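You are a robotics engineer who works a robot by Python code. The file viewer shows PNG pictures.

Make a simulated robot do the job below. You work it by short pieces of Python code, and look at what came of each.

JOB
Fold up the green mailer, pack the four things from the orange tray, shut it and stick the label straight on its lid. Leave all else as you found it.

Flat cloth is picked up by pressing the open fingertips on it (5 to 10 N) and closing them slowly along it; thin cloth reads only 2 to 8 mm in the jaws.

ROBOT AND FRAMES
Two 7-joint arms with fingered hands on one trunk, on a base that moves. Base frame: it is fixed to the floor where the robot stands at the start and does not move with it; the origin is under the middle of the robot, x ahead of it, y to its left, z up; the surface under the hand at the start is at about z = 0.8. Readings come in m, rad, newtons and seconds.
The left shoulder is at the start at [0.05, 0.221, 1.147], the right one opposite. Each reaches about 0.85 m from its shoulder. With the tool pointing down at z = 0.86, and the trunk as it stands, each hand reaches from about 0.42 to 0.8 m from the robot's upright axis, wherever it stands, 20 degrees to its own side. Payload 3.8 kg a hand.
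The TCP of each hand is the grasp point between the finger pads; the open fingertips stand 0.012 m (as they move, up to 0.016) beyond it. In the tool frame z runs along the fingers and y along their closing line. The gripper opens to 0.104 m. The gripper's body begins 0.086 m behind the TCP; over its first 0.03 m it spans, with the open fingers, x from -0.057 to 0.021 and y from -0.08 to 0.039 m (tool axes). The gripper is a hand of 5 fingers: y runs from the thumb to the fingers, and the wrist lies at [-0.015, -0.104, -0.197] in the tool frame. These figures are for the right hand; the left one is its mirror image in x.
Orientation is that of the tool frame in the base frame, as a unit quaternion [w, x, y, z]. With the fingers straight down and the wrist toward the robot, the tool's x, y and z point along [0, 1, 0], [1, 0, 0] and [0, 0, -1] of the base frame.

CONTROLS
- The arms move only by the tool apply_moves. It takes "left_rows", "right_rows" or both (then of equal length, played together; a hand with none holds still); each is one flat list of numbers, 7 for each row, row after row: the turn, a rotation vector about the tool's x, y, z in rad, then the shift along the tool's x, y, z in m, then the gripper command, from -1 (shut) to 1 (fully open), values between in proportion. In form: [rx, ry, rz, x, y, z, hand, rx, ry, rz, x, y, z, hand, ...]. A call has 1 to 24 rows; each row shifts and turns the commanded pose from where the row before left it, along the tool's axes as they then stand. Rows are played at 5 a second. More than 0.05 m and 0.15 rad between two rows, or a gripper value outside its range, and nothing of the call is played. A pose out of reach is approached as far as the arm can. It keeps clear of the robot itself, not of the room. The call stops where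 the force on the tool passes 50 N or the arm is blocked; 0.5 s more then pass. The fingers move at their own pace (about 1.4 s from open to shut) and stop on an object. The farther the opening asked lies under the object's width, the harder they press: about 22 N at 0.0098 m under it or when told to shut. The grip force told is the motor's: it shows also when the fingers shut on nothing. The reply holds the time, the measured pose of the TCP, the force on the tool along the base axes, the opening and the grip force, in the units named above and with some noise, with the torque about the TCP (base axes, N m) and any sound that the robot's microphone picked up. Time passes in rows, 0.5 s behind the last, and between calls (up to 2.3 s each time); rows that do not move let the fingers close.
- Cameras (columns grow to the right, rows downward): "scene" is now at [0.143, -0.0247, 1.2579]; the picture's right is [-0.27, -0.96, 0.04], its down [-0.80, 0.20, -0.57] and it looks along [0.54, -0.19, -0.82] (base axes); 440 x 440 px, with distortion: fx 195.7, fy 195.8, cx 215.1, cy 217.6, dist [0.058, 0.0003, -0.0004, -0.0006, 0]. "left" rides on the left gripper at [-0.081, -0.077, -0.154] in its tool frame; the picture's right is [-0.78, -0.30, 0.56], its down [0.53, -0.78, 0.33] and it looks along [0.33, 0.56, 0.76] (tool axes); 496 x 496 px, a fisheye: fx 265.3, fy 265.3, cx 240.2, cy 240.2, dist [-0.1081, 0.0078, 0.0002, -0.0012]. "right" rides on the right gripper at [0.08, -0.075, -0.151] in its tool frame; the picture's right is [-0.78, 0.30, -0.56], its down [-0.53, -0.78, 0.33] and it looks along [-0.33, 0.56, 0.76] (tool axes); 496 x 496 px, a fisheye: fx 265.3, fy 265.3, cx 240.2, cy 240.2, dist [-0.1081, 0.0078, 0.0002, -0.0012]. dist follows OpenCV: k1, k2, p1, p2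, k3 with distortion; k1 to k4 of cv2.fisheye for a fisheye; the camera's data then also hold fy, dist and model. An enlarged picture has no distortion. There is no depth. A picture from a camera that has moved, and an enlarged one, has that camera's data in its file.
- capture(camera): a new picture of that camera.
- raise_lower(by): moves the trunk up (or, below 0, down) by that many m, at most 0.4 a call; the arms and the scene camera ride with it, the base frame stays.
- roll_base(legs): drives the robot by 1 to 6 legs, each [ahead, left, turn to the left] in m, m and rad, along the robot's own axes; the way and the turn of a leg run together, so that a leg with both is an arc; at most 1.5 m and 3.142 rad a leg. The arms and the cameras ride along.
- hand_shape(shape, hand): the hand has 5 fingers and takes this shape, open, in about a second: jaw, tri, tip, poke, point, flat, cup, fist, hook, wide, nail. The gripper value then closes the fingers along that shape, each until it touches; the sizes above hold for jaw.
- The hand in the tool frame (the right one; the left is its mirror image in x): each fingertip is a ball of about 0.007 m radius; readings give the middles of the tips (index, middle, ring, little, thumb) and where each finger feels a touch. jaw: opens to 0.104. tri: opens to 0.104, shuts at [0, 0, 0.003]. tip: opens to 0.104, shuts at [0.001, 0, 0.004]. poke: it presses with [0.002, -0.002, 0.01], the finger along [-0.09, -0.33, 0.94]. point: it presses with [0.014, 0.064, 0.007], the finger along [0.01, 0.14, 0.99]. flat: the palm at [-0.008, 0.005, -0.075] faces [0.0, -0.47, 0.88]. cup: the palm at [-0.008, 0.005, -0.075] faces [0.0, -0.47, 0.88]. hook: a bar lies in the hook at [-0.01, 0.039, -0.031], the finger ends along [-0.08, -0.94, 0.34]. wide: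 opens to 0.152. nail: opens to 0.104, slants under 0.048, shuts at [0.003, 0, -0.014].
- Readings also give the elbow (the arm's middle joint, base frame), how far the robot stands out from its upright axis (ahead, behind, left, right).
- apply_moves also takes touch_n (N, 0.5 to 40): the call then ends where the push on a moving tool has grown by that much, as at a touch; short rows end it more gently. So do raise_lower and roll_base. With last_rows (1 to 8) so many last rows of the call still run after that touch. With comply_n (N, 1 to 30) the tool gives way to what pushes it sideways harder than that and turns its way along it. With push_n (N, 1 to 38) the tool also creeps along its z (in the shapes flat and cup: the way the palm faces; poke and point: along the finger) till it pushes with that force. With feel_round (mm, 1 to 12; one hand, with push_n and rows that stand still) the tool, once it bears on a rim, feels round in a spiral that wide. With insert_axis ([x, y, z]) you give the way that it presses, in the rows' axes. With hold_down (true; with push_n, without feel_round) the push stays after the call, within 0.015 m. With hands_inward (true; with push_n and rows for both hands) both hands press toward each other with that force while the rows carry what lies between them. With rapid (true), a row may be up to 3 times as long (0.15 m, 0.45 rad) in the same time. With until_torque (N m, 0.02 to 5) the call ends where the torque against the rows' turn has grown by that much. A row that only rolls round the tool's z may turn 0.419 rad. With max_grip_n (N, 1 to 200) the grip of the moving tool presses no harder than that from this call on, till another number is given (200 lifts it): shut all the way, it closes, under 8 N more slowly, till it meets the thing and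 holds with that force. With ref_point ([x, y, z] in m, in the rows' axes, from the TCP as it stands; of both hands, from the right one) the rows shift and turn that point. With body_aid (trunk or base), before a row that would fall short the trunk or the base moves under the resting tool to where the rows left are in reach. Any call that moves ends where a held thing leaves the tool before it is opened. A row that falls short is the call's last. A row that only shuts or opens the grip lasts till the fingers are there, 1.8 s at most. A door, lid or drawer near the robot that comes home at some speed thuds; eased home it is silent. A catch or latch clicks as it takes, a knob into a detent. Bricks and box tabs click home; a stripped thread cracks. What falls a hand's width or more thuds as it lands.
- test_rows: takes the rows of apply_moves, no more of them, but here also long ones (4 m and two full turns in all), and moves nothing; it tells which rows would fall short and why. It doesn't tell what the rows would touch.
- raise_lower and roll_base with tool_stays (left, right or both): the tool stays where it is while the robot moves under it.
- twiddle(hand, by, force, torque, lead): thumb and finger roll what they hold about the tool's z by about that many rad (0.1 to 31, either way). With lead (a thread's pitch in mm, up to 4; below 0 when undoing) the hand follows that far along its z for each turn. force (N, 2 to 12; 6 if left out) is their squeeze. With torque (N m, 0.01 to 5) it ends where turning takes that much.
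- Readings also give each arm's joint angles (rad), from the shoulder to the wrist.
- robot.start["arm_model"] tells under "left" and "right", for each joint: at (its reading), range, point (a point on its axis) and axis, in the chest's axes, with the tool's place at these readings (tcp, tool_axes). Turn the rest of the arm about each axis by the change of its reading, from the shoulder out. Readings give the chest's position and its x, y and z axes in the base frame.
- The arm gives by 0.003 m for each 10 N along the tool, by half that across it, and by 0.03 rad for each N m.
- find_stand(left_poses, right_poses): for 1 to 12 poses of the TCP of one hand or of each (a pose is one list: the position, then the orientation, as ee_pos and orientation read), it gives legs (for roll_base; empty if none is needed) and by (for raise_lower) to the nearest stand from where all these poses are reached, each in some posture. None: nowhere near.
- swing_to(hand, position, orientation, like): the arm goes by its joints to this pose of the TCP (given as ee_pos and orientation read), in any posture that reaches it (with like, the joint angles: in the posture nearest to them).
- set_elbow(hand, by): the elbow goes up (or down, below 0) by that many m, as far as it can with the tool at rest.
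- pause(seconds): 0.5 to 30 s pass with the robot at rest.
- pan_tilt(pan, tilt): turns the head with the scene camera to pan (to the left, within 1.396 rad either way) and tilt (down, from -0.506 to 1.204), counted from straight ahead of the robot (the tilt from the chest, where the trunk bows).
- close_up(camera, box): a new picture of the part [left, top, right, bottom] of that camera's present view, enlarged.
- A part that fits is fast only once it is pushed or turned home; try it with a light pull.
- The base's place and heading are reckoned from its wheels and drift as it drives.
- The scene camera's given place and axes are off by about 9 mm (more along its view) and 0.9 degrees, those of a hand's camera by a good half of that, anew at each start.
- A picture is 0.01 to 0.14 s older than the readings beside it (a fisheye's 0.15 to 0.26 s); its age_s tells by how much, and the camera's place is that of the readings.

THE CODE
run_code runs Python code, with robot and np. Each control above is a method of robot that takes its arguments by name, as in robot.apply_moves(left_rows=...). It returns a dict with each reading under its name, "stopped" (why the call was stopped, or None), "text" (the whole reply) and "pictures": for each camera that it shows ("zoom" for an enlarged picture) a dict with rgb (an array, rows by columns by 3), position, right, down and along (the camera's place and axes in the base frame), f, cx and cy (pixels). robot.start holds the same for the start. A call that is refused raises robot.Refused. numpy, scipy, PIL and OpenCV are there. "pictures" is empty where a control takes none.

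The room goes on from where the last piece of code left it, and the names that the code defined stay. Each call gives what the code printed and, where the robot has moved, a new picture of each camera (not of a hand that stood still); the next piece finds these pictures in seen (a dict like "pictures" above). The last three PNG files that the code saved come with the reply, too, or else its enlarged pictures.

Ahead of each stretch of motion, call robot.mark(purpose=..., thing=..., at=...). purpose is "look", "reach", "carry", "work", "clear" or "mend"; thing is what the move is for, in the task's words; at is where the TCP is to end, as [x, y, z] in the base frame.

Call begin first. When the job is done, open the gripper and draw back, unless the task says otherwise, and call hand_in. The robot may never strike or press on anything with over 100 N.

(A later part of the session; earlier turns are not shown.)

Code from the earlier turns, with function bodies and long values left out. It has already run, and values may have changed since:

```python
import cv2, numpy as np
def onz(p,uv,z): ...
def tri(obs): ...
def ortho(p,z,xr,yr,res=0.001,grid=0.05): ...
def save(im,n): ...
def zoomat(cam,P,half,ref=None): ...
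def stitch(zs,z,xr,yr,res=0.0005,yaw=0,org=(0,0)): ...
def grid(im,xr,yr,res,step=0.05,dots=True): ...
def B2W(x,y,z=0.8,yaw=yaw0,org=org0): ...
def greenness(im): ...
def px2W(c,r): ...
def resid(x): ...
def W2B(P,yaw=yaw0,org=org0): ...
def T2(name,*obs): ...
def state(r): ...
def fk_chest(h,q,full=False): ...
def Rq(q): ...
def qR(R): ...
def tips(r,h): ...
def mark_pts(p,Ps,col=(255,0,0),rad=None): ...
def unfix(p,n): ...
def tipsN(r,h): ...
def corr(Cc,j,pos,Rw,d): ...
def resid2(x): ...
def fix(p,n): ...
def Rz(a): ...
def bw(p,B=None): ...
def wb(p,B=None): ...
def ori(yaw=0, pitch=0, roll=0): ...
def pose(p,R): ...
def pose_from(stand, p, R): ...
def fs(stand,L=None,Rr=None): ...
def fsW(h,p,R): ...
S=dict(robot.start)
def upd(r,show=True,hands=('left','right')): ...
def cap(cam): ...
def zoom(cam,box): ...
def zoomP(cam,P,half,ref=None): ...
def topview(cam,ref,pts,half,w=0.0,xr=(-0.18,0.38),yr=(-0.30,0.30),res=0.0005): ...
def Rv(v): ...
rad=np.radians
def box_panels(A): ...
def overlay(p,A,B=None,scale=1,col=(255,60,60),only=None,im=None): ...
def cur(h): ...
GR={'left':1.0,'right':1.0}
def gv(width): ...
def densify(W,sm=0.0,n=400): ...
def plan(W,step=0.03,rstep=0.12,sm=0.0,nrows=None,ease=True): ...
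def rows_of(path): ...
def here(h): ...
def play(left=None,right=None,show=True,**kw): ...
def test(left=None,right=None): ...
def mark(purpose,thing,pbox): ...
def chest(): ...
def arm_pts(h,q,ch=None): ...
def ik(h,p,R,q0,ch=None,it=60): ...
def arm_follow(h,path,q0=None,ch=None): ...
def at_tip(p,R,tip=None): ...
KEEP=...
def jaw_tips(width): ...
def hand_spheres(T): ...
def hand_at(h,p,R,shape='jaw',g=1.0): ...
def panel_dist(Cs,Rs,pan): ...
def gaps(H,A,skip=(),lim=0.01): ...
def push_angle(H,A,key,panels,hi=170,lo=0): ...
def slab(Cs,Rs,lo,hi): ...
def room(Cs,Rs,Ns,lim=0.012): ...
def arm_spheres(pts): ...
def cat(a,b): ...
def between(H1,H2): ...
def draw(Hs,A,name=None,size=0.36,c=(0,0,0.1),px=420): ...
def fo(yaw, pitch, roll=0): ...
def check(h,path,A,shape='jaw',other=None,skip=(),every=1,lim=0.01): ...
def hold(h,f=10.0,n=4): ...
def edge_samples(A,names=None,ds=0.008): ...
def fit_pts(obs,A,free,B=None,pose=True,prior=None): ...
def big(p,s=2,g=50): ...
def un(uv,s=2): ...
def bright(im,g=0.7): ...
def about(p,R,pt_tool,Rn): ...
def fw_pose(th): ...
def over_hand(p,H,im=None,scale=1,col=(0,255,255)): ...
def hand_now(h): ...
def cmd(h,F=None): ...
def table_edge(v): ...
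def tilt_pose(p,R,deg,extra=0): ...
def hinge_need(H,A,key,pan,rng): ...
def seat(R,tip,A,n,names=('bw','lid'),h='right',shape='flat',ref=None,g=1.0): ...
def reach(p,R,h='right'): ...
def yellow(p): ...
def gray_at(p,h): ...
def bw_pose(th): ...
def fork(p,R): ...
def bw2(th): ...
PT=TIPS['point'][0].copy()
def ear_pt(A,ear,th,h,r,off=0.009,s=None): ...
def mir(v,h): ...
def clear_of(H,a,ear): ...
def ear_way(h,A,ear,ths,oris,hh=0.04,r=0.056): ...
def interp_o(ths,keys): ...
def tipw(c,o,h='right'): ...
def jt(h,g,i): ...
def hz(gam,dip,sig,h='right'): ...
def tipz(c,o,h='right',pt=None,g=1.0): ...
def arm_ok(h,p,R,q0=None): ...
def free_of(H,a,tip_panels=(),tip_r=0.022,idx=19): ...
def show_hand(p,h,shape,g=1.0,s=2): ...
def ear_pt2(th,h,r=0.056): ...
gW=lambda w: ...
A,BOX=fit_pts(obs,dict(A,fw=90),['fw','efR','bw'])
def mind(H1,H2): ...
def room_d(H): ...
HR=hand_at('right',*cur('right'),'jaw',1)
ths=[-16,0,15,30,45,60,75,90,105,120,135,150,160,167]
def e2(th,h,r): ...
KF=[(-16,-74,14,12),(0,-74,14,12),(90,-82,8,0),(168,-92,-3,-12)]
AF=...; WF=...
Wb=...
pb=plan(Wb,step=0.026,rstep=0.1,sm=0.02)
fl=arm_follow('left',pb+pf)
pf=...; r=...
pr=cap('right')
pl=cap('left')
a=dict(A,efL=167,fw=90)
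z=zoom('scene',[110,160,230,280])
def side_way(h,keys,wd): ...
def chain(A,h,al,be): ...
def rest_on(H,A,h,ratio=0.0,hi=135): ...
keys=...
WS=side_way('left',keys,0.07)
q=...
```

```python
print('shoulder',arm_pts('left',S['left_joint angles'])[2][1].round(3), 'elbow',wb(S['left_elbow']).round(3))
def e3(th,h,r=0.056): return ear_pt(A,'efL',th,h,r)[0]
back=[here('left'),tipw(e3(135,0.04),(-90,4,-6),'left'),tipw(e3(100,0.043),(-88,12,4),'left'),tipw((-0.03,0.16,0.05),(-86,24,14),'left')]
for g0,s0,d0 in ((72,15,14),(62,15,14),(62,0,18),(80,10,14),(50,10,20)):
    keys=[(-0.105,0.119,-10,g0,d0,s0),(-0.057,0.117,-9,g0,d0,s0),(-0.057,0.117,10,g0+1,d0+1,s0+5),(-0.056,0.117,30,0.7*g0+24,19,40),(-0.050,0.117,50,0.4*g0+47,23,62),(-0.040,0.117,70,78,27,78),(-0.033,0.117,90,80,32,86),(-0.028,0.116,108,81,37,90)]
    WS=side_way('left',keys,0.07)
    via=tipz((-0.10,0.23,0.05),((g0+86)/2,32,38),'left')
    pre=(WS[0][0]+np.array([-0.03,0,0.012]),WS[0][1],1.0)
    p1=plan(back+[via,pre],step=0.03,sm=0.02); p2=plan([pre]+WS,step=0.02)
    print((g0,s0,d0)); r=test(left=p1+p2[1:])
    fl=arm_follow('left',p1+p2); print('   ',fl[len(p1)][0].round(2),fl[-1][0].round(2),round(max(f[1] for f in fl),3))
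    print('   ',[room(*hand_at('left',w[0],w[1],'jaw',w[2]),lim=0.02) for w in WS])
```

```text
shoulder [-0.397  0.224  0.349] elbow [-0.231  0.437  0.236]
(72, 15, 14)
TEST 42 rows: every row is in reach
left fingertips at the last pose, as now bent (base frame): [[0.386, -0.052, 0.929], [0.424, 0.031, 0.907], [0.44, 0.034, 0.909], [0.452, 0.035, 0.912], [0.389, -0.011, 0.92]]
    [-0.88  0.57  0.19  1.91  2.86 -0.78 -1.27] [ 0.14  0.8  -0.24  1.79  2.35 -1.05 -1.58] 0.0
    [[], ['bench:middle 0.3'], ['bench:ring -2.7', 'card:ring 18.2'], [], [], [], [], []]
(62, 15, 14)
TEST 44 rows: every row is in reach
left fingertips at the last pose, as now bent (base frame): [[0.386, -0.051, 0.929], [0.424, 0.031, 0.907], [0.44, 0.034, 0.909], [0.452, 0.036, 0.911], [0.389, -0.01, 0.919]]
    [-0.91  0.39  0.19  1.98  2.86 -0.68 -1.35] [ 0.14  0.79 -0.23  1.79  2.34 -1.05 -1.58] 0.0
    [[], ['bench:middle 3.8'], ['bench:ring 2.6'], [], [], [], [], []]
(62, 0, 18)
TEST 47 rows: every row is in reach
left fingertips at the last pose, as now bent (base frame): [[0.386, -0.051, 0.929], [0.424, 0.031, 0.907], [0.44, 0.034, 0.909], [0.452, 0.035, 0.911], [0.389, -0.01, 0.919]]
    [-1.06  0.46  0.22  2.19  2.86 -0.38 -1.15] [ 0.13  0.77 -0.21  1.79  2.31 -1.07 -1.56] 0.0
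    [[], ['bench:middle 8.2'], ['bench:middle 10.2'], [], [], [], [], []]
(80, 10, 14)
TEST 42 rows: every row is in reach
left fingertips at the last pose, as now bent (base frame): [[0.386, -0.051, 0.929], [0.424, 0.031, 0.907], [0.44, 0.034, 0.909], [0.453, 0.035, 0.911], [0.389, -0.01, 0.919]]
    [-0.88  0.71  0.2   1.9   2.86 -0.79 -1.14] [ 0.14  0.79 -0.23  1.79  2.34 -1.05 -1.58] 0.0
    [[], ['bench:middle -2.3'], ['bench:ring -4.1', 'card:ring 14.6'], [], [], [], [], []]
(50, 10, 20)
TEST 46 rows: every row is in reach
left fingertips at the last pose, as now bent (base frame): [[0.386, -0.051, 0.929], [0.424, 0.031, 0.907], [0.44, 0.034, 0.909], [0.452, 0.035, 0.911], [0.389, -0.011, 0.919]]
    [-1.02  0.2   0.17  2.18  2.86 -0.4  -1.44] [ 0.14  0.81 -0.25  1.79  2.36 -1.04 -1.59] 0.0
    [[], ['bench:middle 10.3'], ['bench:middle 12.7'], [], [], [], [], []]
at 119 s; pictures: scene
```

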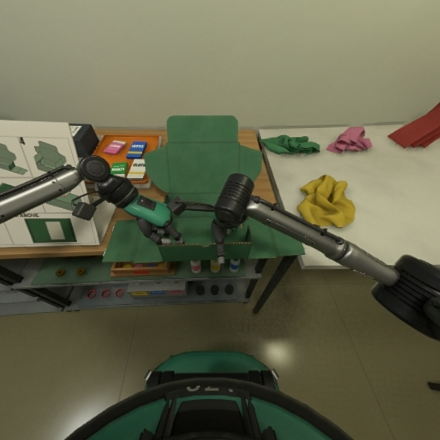

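```python
g0,s0,d0=56,16,16
keysL=[(-0.10,0.119,-10,g0,d0,s0),(-0.059,0.117,-9,g0,d0,s0),(-0.059,0.117,10,g0+2,d0+1,s0+6),(-0.057,0.117,30,63,19,42),(-0.050,0.117,50,70,23,62),(-0.040,0.117,70,76,27,78),(-0.033,0.117,90,79,32,86),(-0.028,0.116,108,81,37,90)]
WS=side_way('left',keysL,0.07)
via=tipz((-0.10,0.23,0.05),(72,32,40),'left')
pre=(WS[0][0]+np.array([-0.022,0,0.008]),WS[0][1],1.0)
p1=plan(back+[via,pre],step=0.032,rstep=0.135,sm=0.025)
for p,R,g in p1[::2]:
    H=hand_at('left',p,R,'point'); th=push_angle(H,A,'efL',['efL'],hi=176,lo=84)
    print(p.round(3),(p+R@mir(PT,'left')).round(3),th[0],gaps(H,dict(A,efL=th[0]),lim=0.015),room(*H,lim=0.03))
fl=arm_follow('left',p1); print([room(*arm_spheres(f[2]),lim=0.03) for f in fl[::2]])
H=hand_at('left',pre[0],pre[1],'jaw',1); print(gaps(H,A,lim=0.03),room(*H,lim=0.03))
r=test(left=p1)
```

```text
[-0.042  0.125  0.035] [-0.057  0.058  0.037] 171.0 ['fw:thumb 3.5', 'efL:index 0.2'] []
[-0.015  0.153  0.029] [-0.027  0.086  0.039] 132.0 ['efL:index 0.5'] []
[-0.011  0.191  0.025] [-0.022  0.126  0.044] 90.0 ['efL:index 0.6'] ['card:palm 27.2']
[-0.029  0.224  0.022] [-0.034  0.162  0.052] 84 [] []
[-0.057  0.228  0.018] [-0.048  0.173  0.058] 84 [] []
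[-0.085  0.232  0.014] [-0.062  0.187  0.06 ] 84 [] []
[-0.112  0.237  0.009] [-0.077  0.204  0.058] 84 [] []
[-0.14   0.241  0.005] [-0.094  0.223  0.053] 84 [] []
[-0.152  0.236 -0.005] [-0.099  0.235  0.039] 84 [] []
[-0.156  0.226 -0.019] [-0.101  0.242  0.019] 84 [] []
[-0.159  0.219 -0.028] [-0.104  0.247  0.002] 84 [] []
[[], [], [], [], [], [], [], [], [], [], []]
['iL:index 26.8'] []
TEST 20 rows: every row is in reach
left fingertips at the last pose, as now bent (base frame): [[0.372, 0.137, 0.801], [0.296, 0.185, 0.776], [0.296, 0.195, 0.764], [0.297, 0.202, 0.754], [0.335, 0.155, 0.804]]
at 119 s; pictures: scene
```

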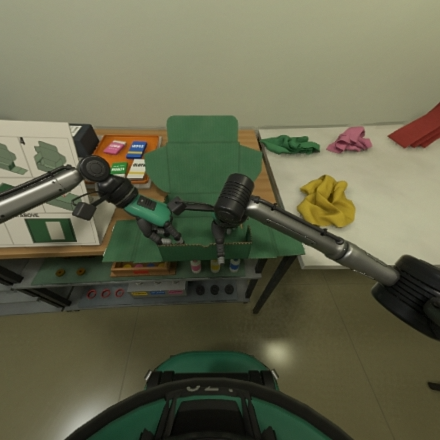

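```python
mark('reach','left side wall of the green mailer',WS[1][0])
r=play(left=p1)
if not r['stopped']:
    r=robot.hand_shape(shape='jaw',hand='left'); upd(r); GR['left']=1.0
print(S['left_fingertips'])
ps=cap('scene'); pr=cap('right'); pl=cap('left')
save(bright(overlay(pr,A,scale=2)),'a.png'); save(bright(overlay(pl,A,scale=2)),'b.png'); z=zoom('scene',[80,160,220,300]); save(overlay(z,A),'c.png')
```

```text
t 123.5 stopped: None
  left box [-0.1596  0.2187 -0.0282] F [-0.9487 -0.0044  0.3   ] w 0.0 gf 0.0 q [-0.859, 0.141, 0.262, 2.021, 2.552, -0.651, -1.173]
  right box [-0.0476 -0.0356  0.0286] F [ 0.3818 -0.5042 19.5   ] w 0.1012 gf 0.6 q [0.892, 0.468, -1.058, 2.025, 0.597, -1.773, 1.145]
  | right_touch: [[0.0079, 0.0623, 0.0085], [-0.0086, 0.0571, 0.0101], -, -, [0.003, -0.0407, -0.0373]]
  | left joints allow a turn about the tool's z of: [2.618, -1.047]
  err left [-1.0046  0.0442  0.2196] mm 0.4 deg
t 124.4 stopped: None
  left box [-0.1594  0.2189 -0.0281] F [ 0.9778  0.5421 -0.5   ] w 0.0934 gf 0.1 q [-0.859, 0.143, 0.262, 2.021, 2.552, -0.653, -1.173]
  right box [-0.0476 -0.0356  0.0285] F [-0.3424 -1.1716 18.8   ] w 0.1012 gf 0.1 q [0.892, 0.468, -1.058, 2.025, 0.597, -1.773, 1.145]
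  | right_touch: [[0.0073, 0.0615, 0.0095], [-0.0089, 0.0571, 0.01], -, -, [0.0032, -0.0404, -0.037]]
[[-0.0054, 0.0589, 0.0025], [0.0112, 0.0491, 0.0045], [0.0275, 0.0517, 0.0031], [0.0424, 0.0451, -0.0143], [-0.003, -0.0549, 0.0038]]
at 125 s; pictures: scene, left, a.png, b.png, c.png
```

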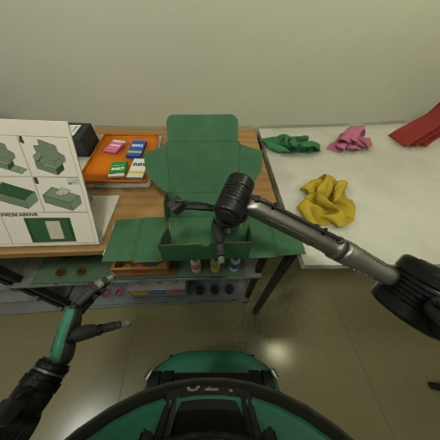

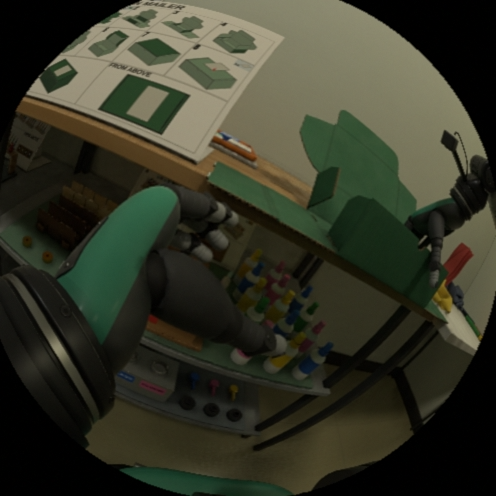

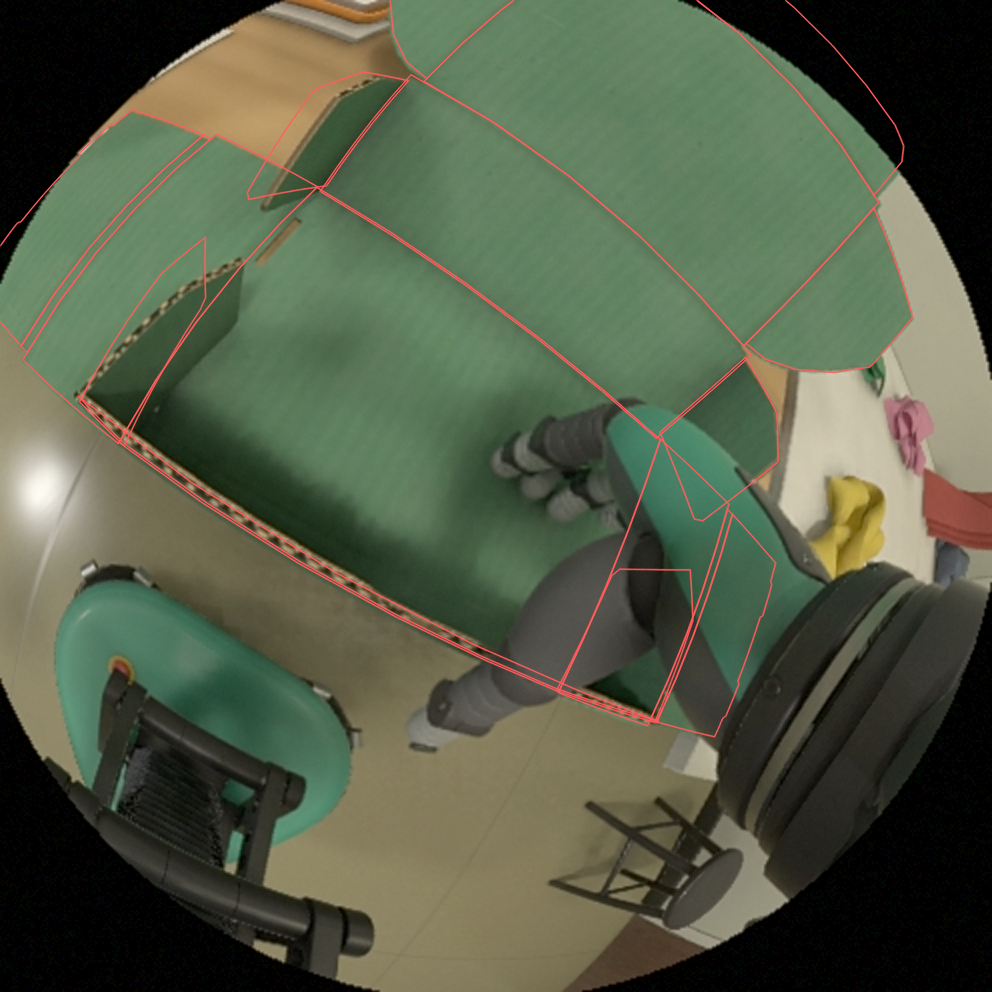

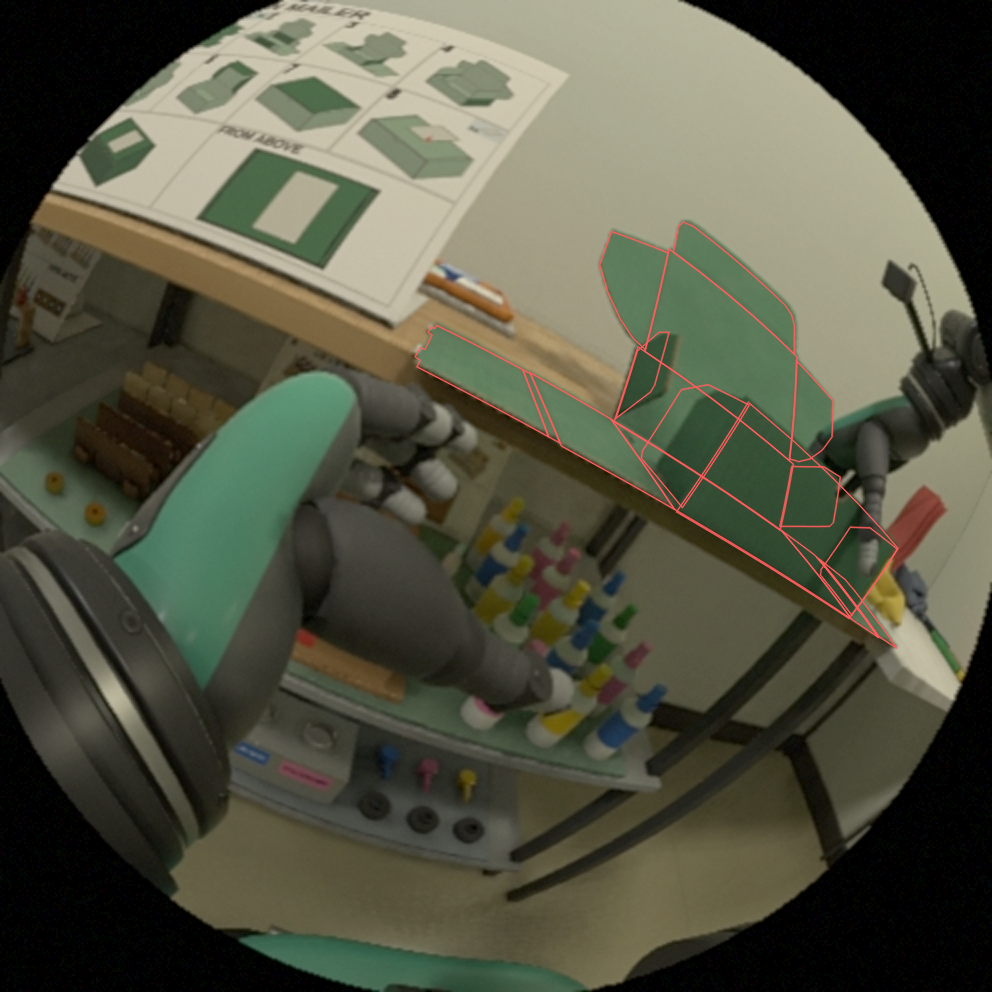

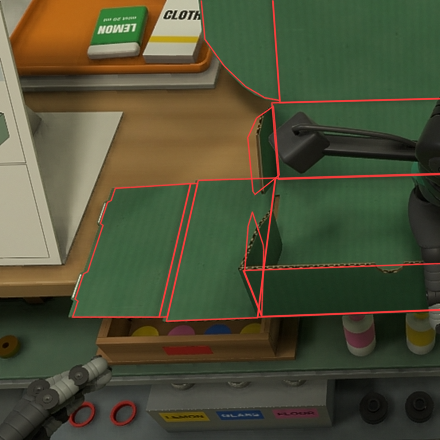

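```python
KEEP['card_left']=zoom('left',[80,30,260,210]); KEEP['card_left2']=zoom('left',[90,60,200,170])
A.update(efL=99,ebL=90)
p2=plan([here('left'),WS[0],WS[1]],step=0.014,sm=0.008)
for p,R,g in p2: H=hand_at('left',p,R,'jaw',g); print(p.round(3),round(g,2),gaps(H,A,lim=0.02),room(*H,lim=0.02))
mark('reach','left side wall of the green mailer',WS[1][0])
r=play(left=p2)
if not r['stopped']:
    mark('work','left side wall of the green mailer',WS[-1][0])
    p3=plan([here('left')]+WS[2:5],step=0.018,rstep=0.11,sm=0.015)
    r=play(left=p3)
print(S['left_fingertips'])
ps=cap('scene'); pr=cap('right'); pl=cap('left')
a=chain(A,'left',50,15)
save(bright(overlay(pr,a,scale=2)),'a.png'); save(bright(overlay(pl,a,scale=2)),'b.png'); z=zoom('scene',[80,160,220,300]); save(overlay(z,a),'c.png')
```

```text
[-0.159  0.219 -0.028] 1.0 [] []
[-0.153  0.219 -0.03 ] 0.82 [] []
[-0.141  0.219 -0.035] 0.47 [] []
[-0.128  0.218 -0.036] 0.35 ['iL:index 16.4'] []
[-0.115  0.218 -0.035] 0.35 ['iL:index 5.6'] []
[-0.102  0.217 -0.034] 0.35 ['iL:index -2.0'] ['bench:middle 14.6']
[-0.096  0.217 -0.034] 0.35 ['iL:index -6.2'] ['bench:middle 8.0']
t 126.2 stopped: None
  left box [-0.0936  0.2185 -0.0336] F [-0.3162 -0.0015  0.2   ] w 0.0701 gf 0.1 q [-0.667, 0.218, 0.209, 1.948, 2.494, -0.532, -1.082]
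  right box [-0.0476 -0.0356  0.0285] F [-0.1865 -0.6966 19.1   ] w 0.1012 gf 0.4 q [0.892, 0.468, -1.058, 2.025, 0.597, -1.773, 1.145]
  | right_touch: [[0.0089, 0.0624, 0.0084], [-0.0086, 0.0574, 0.0093], -, -, [0.0036, -0.0399, -0.0369]]
  | left joints allow a turn about the tool's z of: [2.618, -1.222]
  err left [1.9304 1.5071 0.4583] mm 0.2 deg
t 128.9 stopped: None
  left box [-0.0703  0.2028  0.0532] F [-0.7898 -0.1618 -0.7   ] w 0.0713 gf 0.0 q [-0.393, 0.424, 0.297, 1.88, 2.361, -1.056, -1.367]
  right box [-0.0476 -0.0356  0.0285] F [-0.816  -1.3319 18.7   ] w 0.1012 gf 0.1 q [0.89, 0.468, -1.058, 2.025, 0.595, -1.773, 1.145]
  | left_touch: [[-0.0096, 0.0465, 0.0111], -, -, -, -]
  | right_touch: [[0.008, 0.0619, 0.0092], [-0.0087, 0.0575, 0.0091], -, -, [0.0036, -0.0402, -0.0369]]
  | left joints allow a turn about the tool's z of: [2.269, -1.396]
  err left [-0.4165 -1.5395 -0.9984] mm 0.2 deg
[[-0.0053, 0.0422, 0.004], [0.0107, 0.0418, 0.0039], [0.0276, 0.0425, -0.0001], [0.0414, 0.0399, -0.0121], [0.0001, -0.0426, 0.0027]]
at 129 s; pictures: scene, left, a.png, b.png, c.png
```

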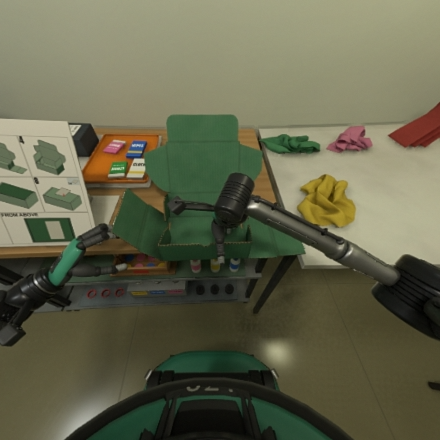

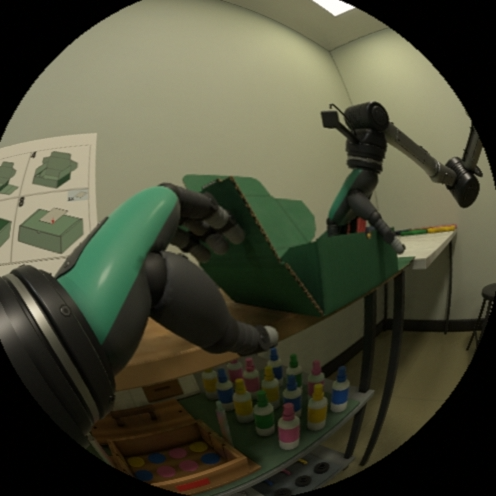

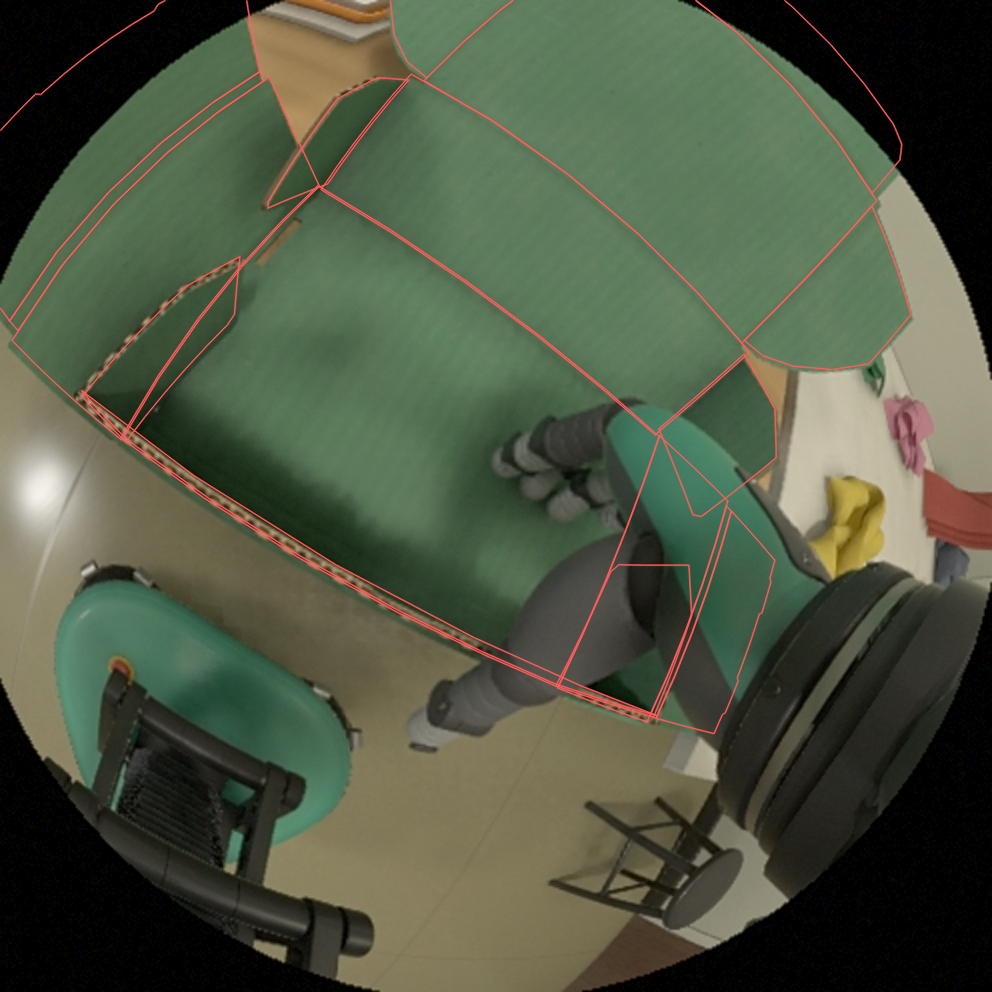

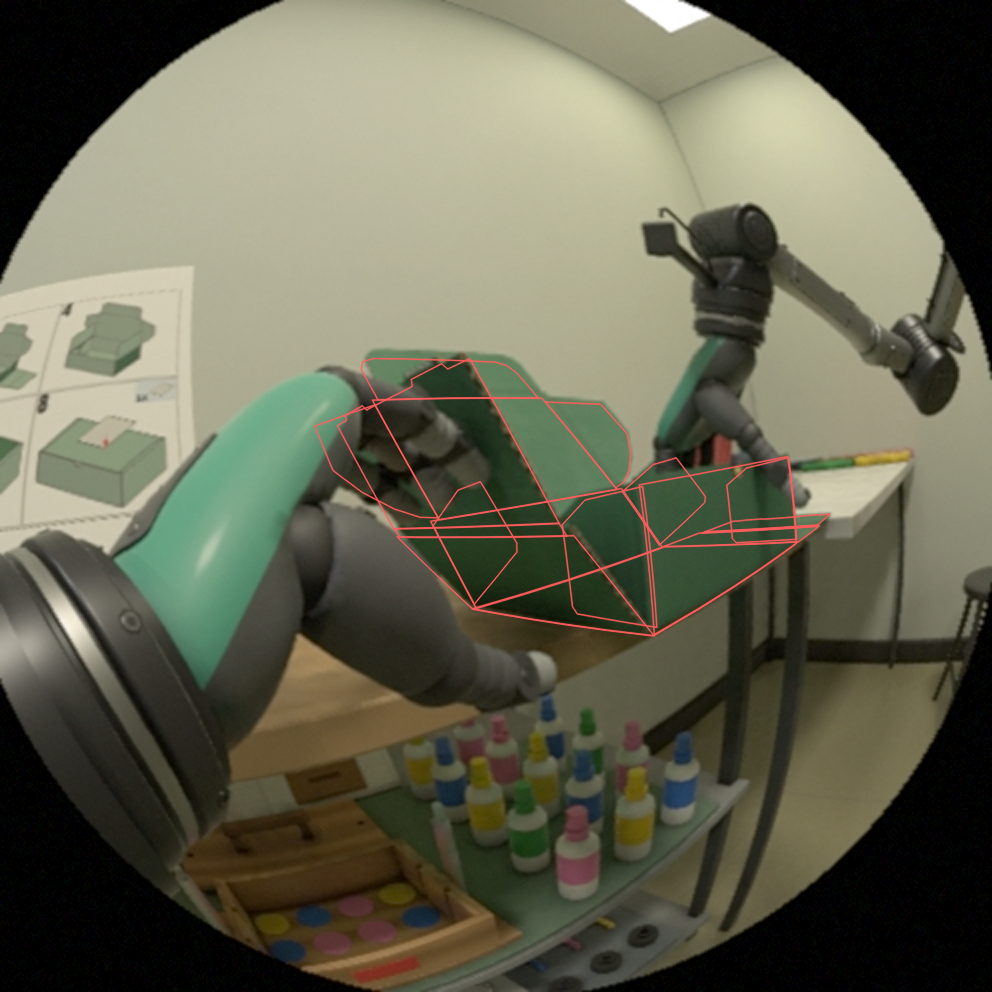

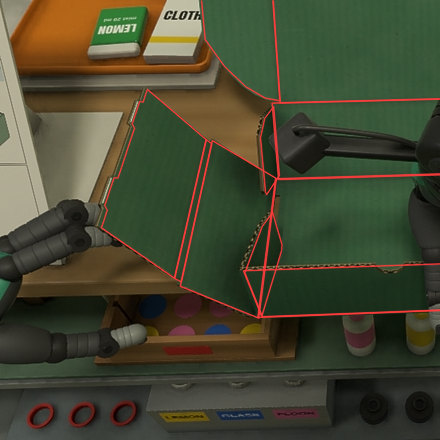

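```python
def tipa(u,a_,w,o,wd,h='left'):
    sg=1 if h=='left' else -1
    return tipz((u,sg*(0.1165-a_),w),o,h,pt=jaw_tips(wd)[0],g=gv(wd))
W=[here('left'),WS[5],WS[6],tipa(-0.029,0.027,0.112,(81,36,89),0.07),tipa(-0.028,0.028,0.104,(82,39,90),0.07)]
p4=plan(W,step=0.016,rstep=0.11,sm=0.01)
for p,R,g in p4[::2]: H=hand_at('left',p,R,'jaw',g); print(p.round(3),room(*H,lim=0.03),between(H,HR))
mark('work','left side wall of the green mailer',W[-1][0])
r=play(left=p4+[p4[-1]]*2)
print(S['left_fingertips'],wb(tips(S,'left')).round(3))
ps=cap('scene'); pr=cap('right'); pl=cap('left')
a=chain(dict(A,ebL=98),'left',83,69)
save(bright(overlay(pr,a,scale=2)),'a.png'); save(bright(overlay(pl,a,scale=2)),'b.png'); z=zoom('scene',[110,170,220,280]); save(overlay(z,a),'c.png')
```

```text
[-0.07   0.203  0.053] [] index-cam 150
[-0.06   0.191  0.063] [] index-cam 132
[-0.047  0.174  0.075] [] index-cam 108
[-0.036  0.146  0.082] [] index-cam 82
[-0.028  0.118  0.079] [] index-cam 65
t 131.6 stopped: None
  left box [-0.0279  0.1188  0.0758] F [-1.9688  1.7618  3.7   ] w 0.074 gf 0.1 q [0.106, 0.611, -0.051, 1.777, 2.114, -1.236, -1.456]
  right box [-0.0476 -0.0356  0.0285] F [ 0.2885 -0.8525 18.9   ] w 0.1012 gf 0.0 q [0.89, 0.468, -1.059, 2.023, 0.595, -1.77, 1.143]
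  | left_mean force: [-0.5, 2.09, 2.9]
  | left_touch: [[-0.0071, 0.0407, 0.0102], [0.0071, 0.0427, 0.0118], -, -, -]
  | right_mean force: [-0.67, -0.63, 18.71]
  | right_touch: [[0.008, 0.062, 0.0091], [-0.0093, 0.0558, 0.01], -, -, [0.0024, -0.0402, -0.037]]
  | left joints allow a turn about the tool's z of: [2.094, -1.047]
  err left [-1.8034  0.7717  2.3464] mm 0.7 deg
[[-0.0063, 0.0425, 0.0055], [0.0112, 0.0426, 0.0037], [0.0276, 0.0425, -0.0001], [0.0414, 0.0399, -0.0121], [0.0001, -0.0426, 0.0027]] [[-0.03   0.087  0.106]
 [-0.013  0.091  0.107]
 [ 0.003  0.096  0.109]
 [ 0.015  0.109  0.115]
 [-0.031  0.143  0.041]]
at 132 s; pictures: scene, left, a.png, b.png, c.png
```

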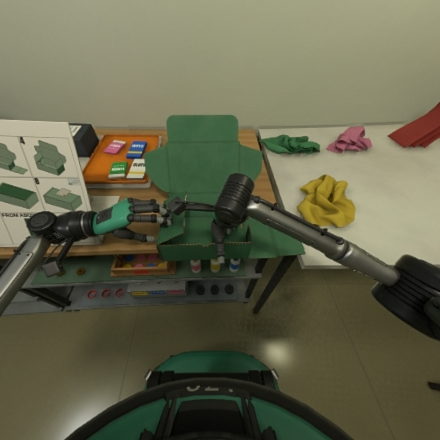

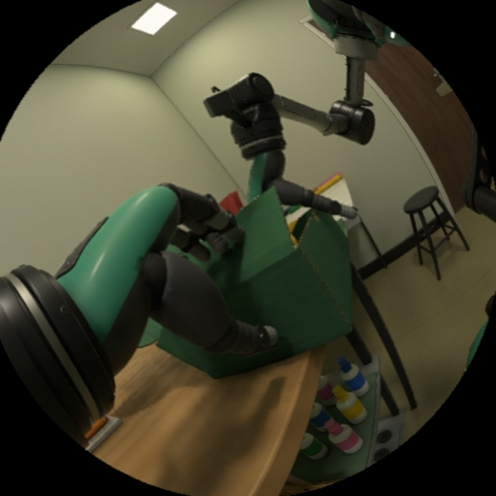

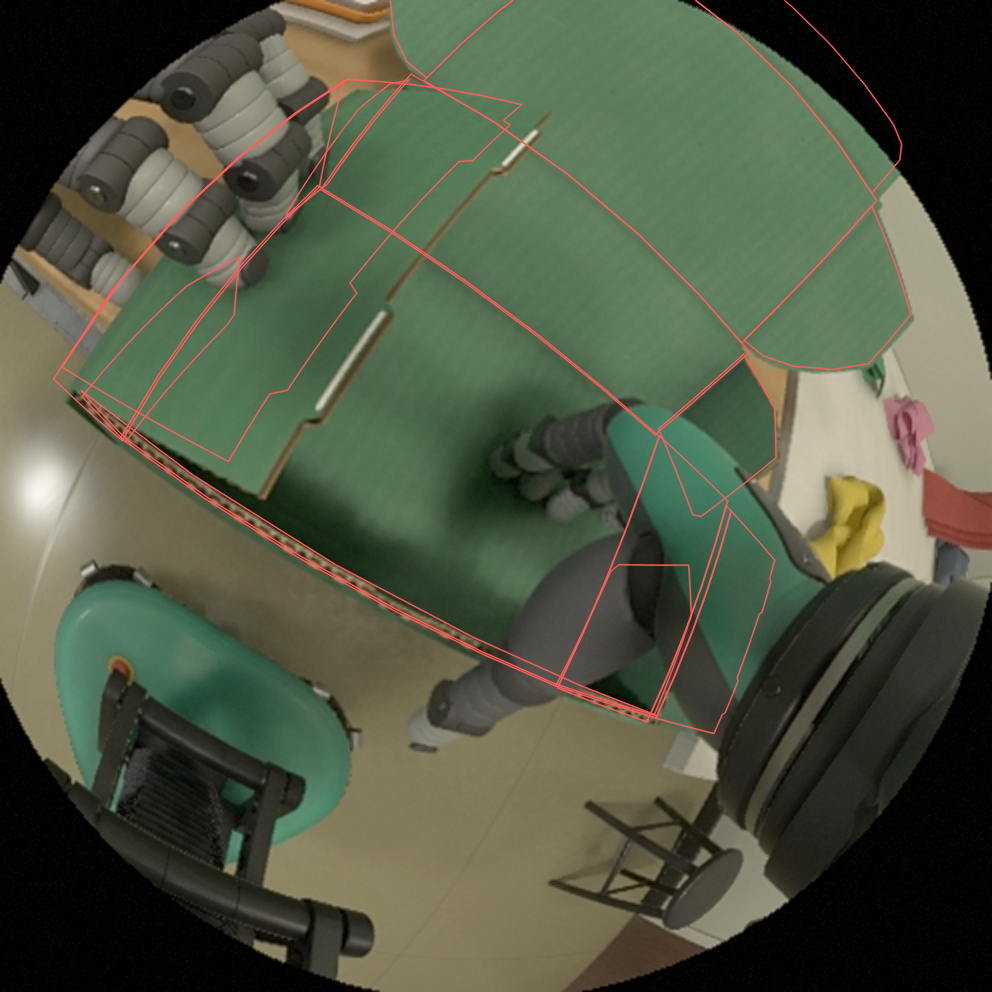

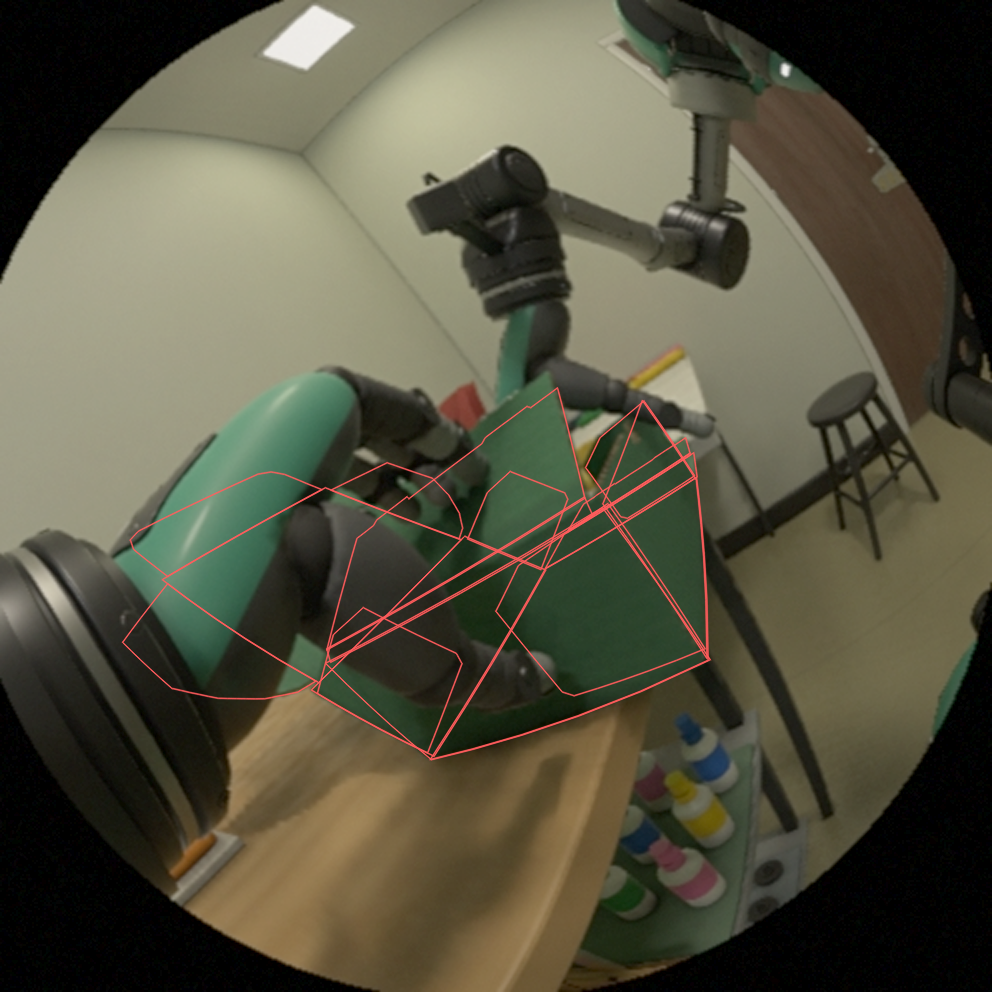

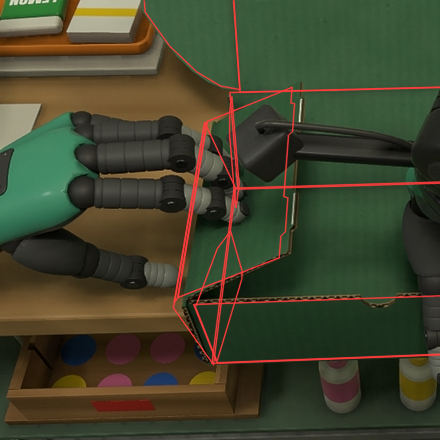

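```python
obs=[(pr,un((263,497)),'iL',(-0.069,0.2718),0.001),(pr,un((549,115)),'iL',(0.069,0.2718),0.001),(pl,un((549,370)),'iL',(-0.069,0.2718),0.002),(z,(291,252),'iL',(-0.069,0.2718),0.001),(z,(181,301),'oL',(-0.076,0.1925),0.002),(pl,un((598,497)),'oL',(-0.076,0.1925),0.002)]
a,_=fit_pts(obs,chain(A,'left',89,55),['oL','sL','iL'],pose=False)
A.update(oL=a['oL'],sL=a['sL'],iL=a['iL'])
WT1=np.array([[0.0058,0.083,-0.014],[-0.012,0.083,-0.013],[-0.029,0.082,-0.019],[-0.046,0.072,-0.034],[0.002,-0.083,-0.013]]); WT0=jaw_tips(0.104)
def wide_tips(w): f=(w-0.104)/0.048; return WT0*(1-f)+WT1*f
def wide_hand(p,R,w):
    Cs,Rs,Ns=hand_spheres(wide_tips(w)); return Cs@R.T+p,Rs,Ns
def wpose(c,R,w,i=1): return (np.array(c,float)-R@wide_tips(w)[i],R,gW(w))
c_=cmd('right',np.array([0,0,28.])); print(c_[0],cur('right')[0])
R0_=c_[1]; p_open=c_[0]+R0_@np.array([0,-0.025,0])
eb=box_panels(A)['ebR'][1]; corner=(eb@[0.145,-0.159,-0.001,1])[:3]; print('corner',corner.round(4))
Rq_=ori(-8,0)
Wq=[(c_[0],R0_,gW(0.104)),(p_open,R0_,1.0),wpose((0.012,-0.055,0.05),ori(-2,-14),0.152),wpose((0.04,-0.08,0.105),ori(-5,-4),0.152),wpose(corner+[0.003,0,0.021],Rq_,0.152)]
pa=plan(Wq[:2],nrows=4); pb=plan(Wq[1:],step=0.026,sm=0.025)
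HL=hand_at('left',*cur('left'),'jaw',GR['left'])
for p,R,g in pb:
    H=wide_hand(p,R,0.152); print(p.round(3),gaps(H,dict(A,fw=79),lim=0.012),room(*H),between(H,HL))
test(right=[here('right')]+pb)
```

```text
fit [] {'oL': 89.8, 'sL': 57.4, 'iL': 0.5} res mm [2.7 1.7 3.5 0.7 4.  2. ]
[-0.0488 -0.0356  0.0205] [-0.0476 -0.0356  0.0285]
corner [ 0.0793 -0.1206  0.0817]
[-0.073 -0.035  0.028] ['base:middle 4.3'] ['bench:middle 6.3'] cam-index 77
[-0.072 -0.037  0.039] [] [] cam-index 86
[-0.068 -0.042  0.061] [] [] cam-index 103
[-0.056 -0.051  0.079] [] [] cam-index 116
[-0.042 -0.061  0.095] [] [] cam-index 126
[-0.025 -0.075  0.095] [] [] cam-index 126
[-0.007 -0.09   0.091] ['ebR:middle 11.5'] [] cam-middle 124
[ 0.002 -0.097  0.09 ] ['ebR:middle 11.1'] [] cam-middle 124
TEST 8 rows: every row is in reach
right fingertips at the last pose, as now bent (base frame): [[0.416, -0.242, 0.875], [0.407, -0.257, 0.876], [0.397, -0.269, 0.878], [0.39, -0.284, 0.894], [0.307, -0.194, 0.881]]
at 132 s; pictures: scene
```

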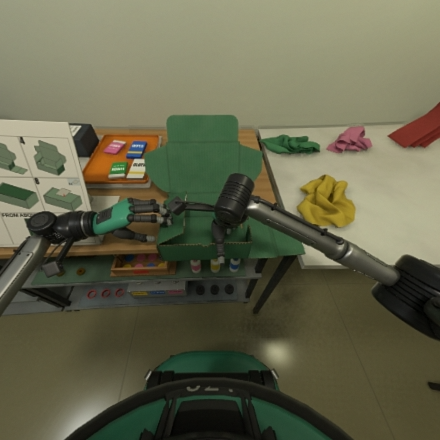

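```python
pL,RL,gL=here('left')
paL=plan([(pL,RL,gL),(pL+np.array([-0.002,0.003,-0.001]),RL,gL)],nrows=4)
full=pa+pb[1:]
mark('reach','back right ear and front wall of the green mailer',Wq[-1][0])
r=play(left=paL,right=full+[full[-1]]*1)
print(S['right_fingertips'],S['right_gripper_width'],wb(tips(S,'right')).round(4))
ps=cap('scene'); pr=cap('right'); pl=cap('left')
a=dict(A,fw=84,oL=88)
save(bright(overlay(pr,a,scale=2)),'a.png'); save(bright(overlay(pl,a,scale=2)),'b.png'); z=zoom('scene',[140,160,280,300]); save(overlay(z,a),'c.png')
```

```text
t 135.0 stopped: None
  left box [-0.027   0.1212  0.0739] F [-0.3512  0.7257  2.7   ] w 0.0703 gf 0.1 q [0.098, 0.613, -0.042, 1.78, 2.117, -1.239, -1.459]
  right box [ 0.0018 -0.0974  0.0881] F [-1.1367 -0.3847  0.5   ] w 0.1516 gf 0.1 q [0.944, 0.632, -0.984, 2.162, 0.485, -1.759, 1.185]
  | left_touch: [-, [0.0067, 0.0416, 0.0122], -, -, -]
  | left joints allow a turn about the tool's z of: [2.094, -1.047]
  | right joints allow a turn about the tool's z of: [0.349, -4.189]
  err left [ 2.8743 -0.5926 -0.9   ] mm 0.2 deg
  err right [ 0.0305 -0.1721 -1.5777] mm 2.4 deg
[[0.0063, 0.0819, -0.0151], [-0.0109, 0.0831, -0.0145], [-0.0278, 0.0837, -0.0174], [-0.045, 0.0767, -0.037], [0.0003, -0.083, -0.0146]] 0.1516 [[ 0.0843 -0.1028  0.0998]
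 [ 0.083  -0.12    0.0993]
 [ 0.0813 -0.1368  0.1022]
 [ 0.0727 -0.1529  0.1222]
 [-0.0797 -0.0852  0.1061]]
at 135 s; pictures: scene, right, left, a.png, b.png, c.png
```

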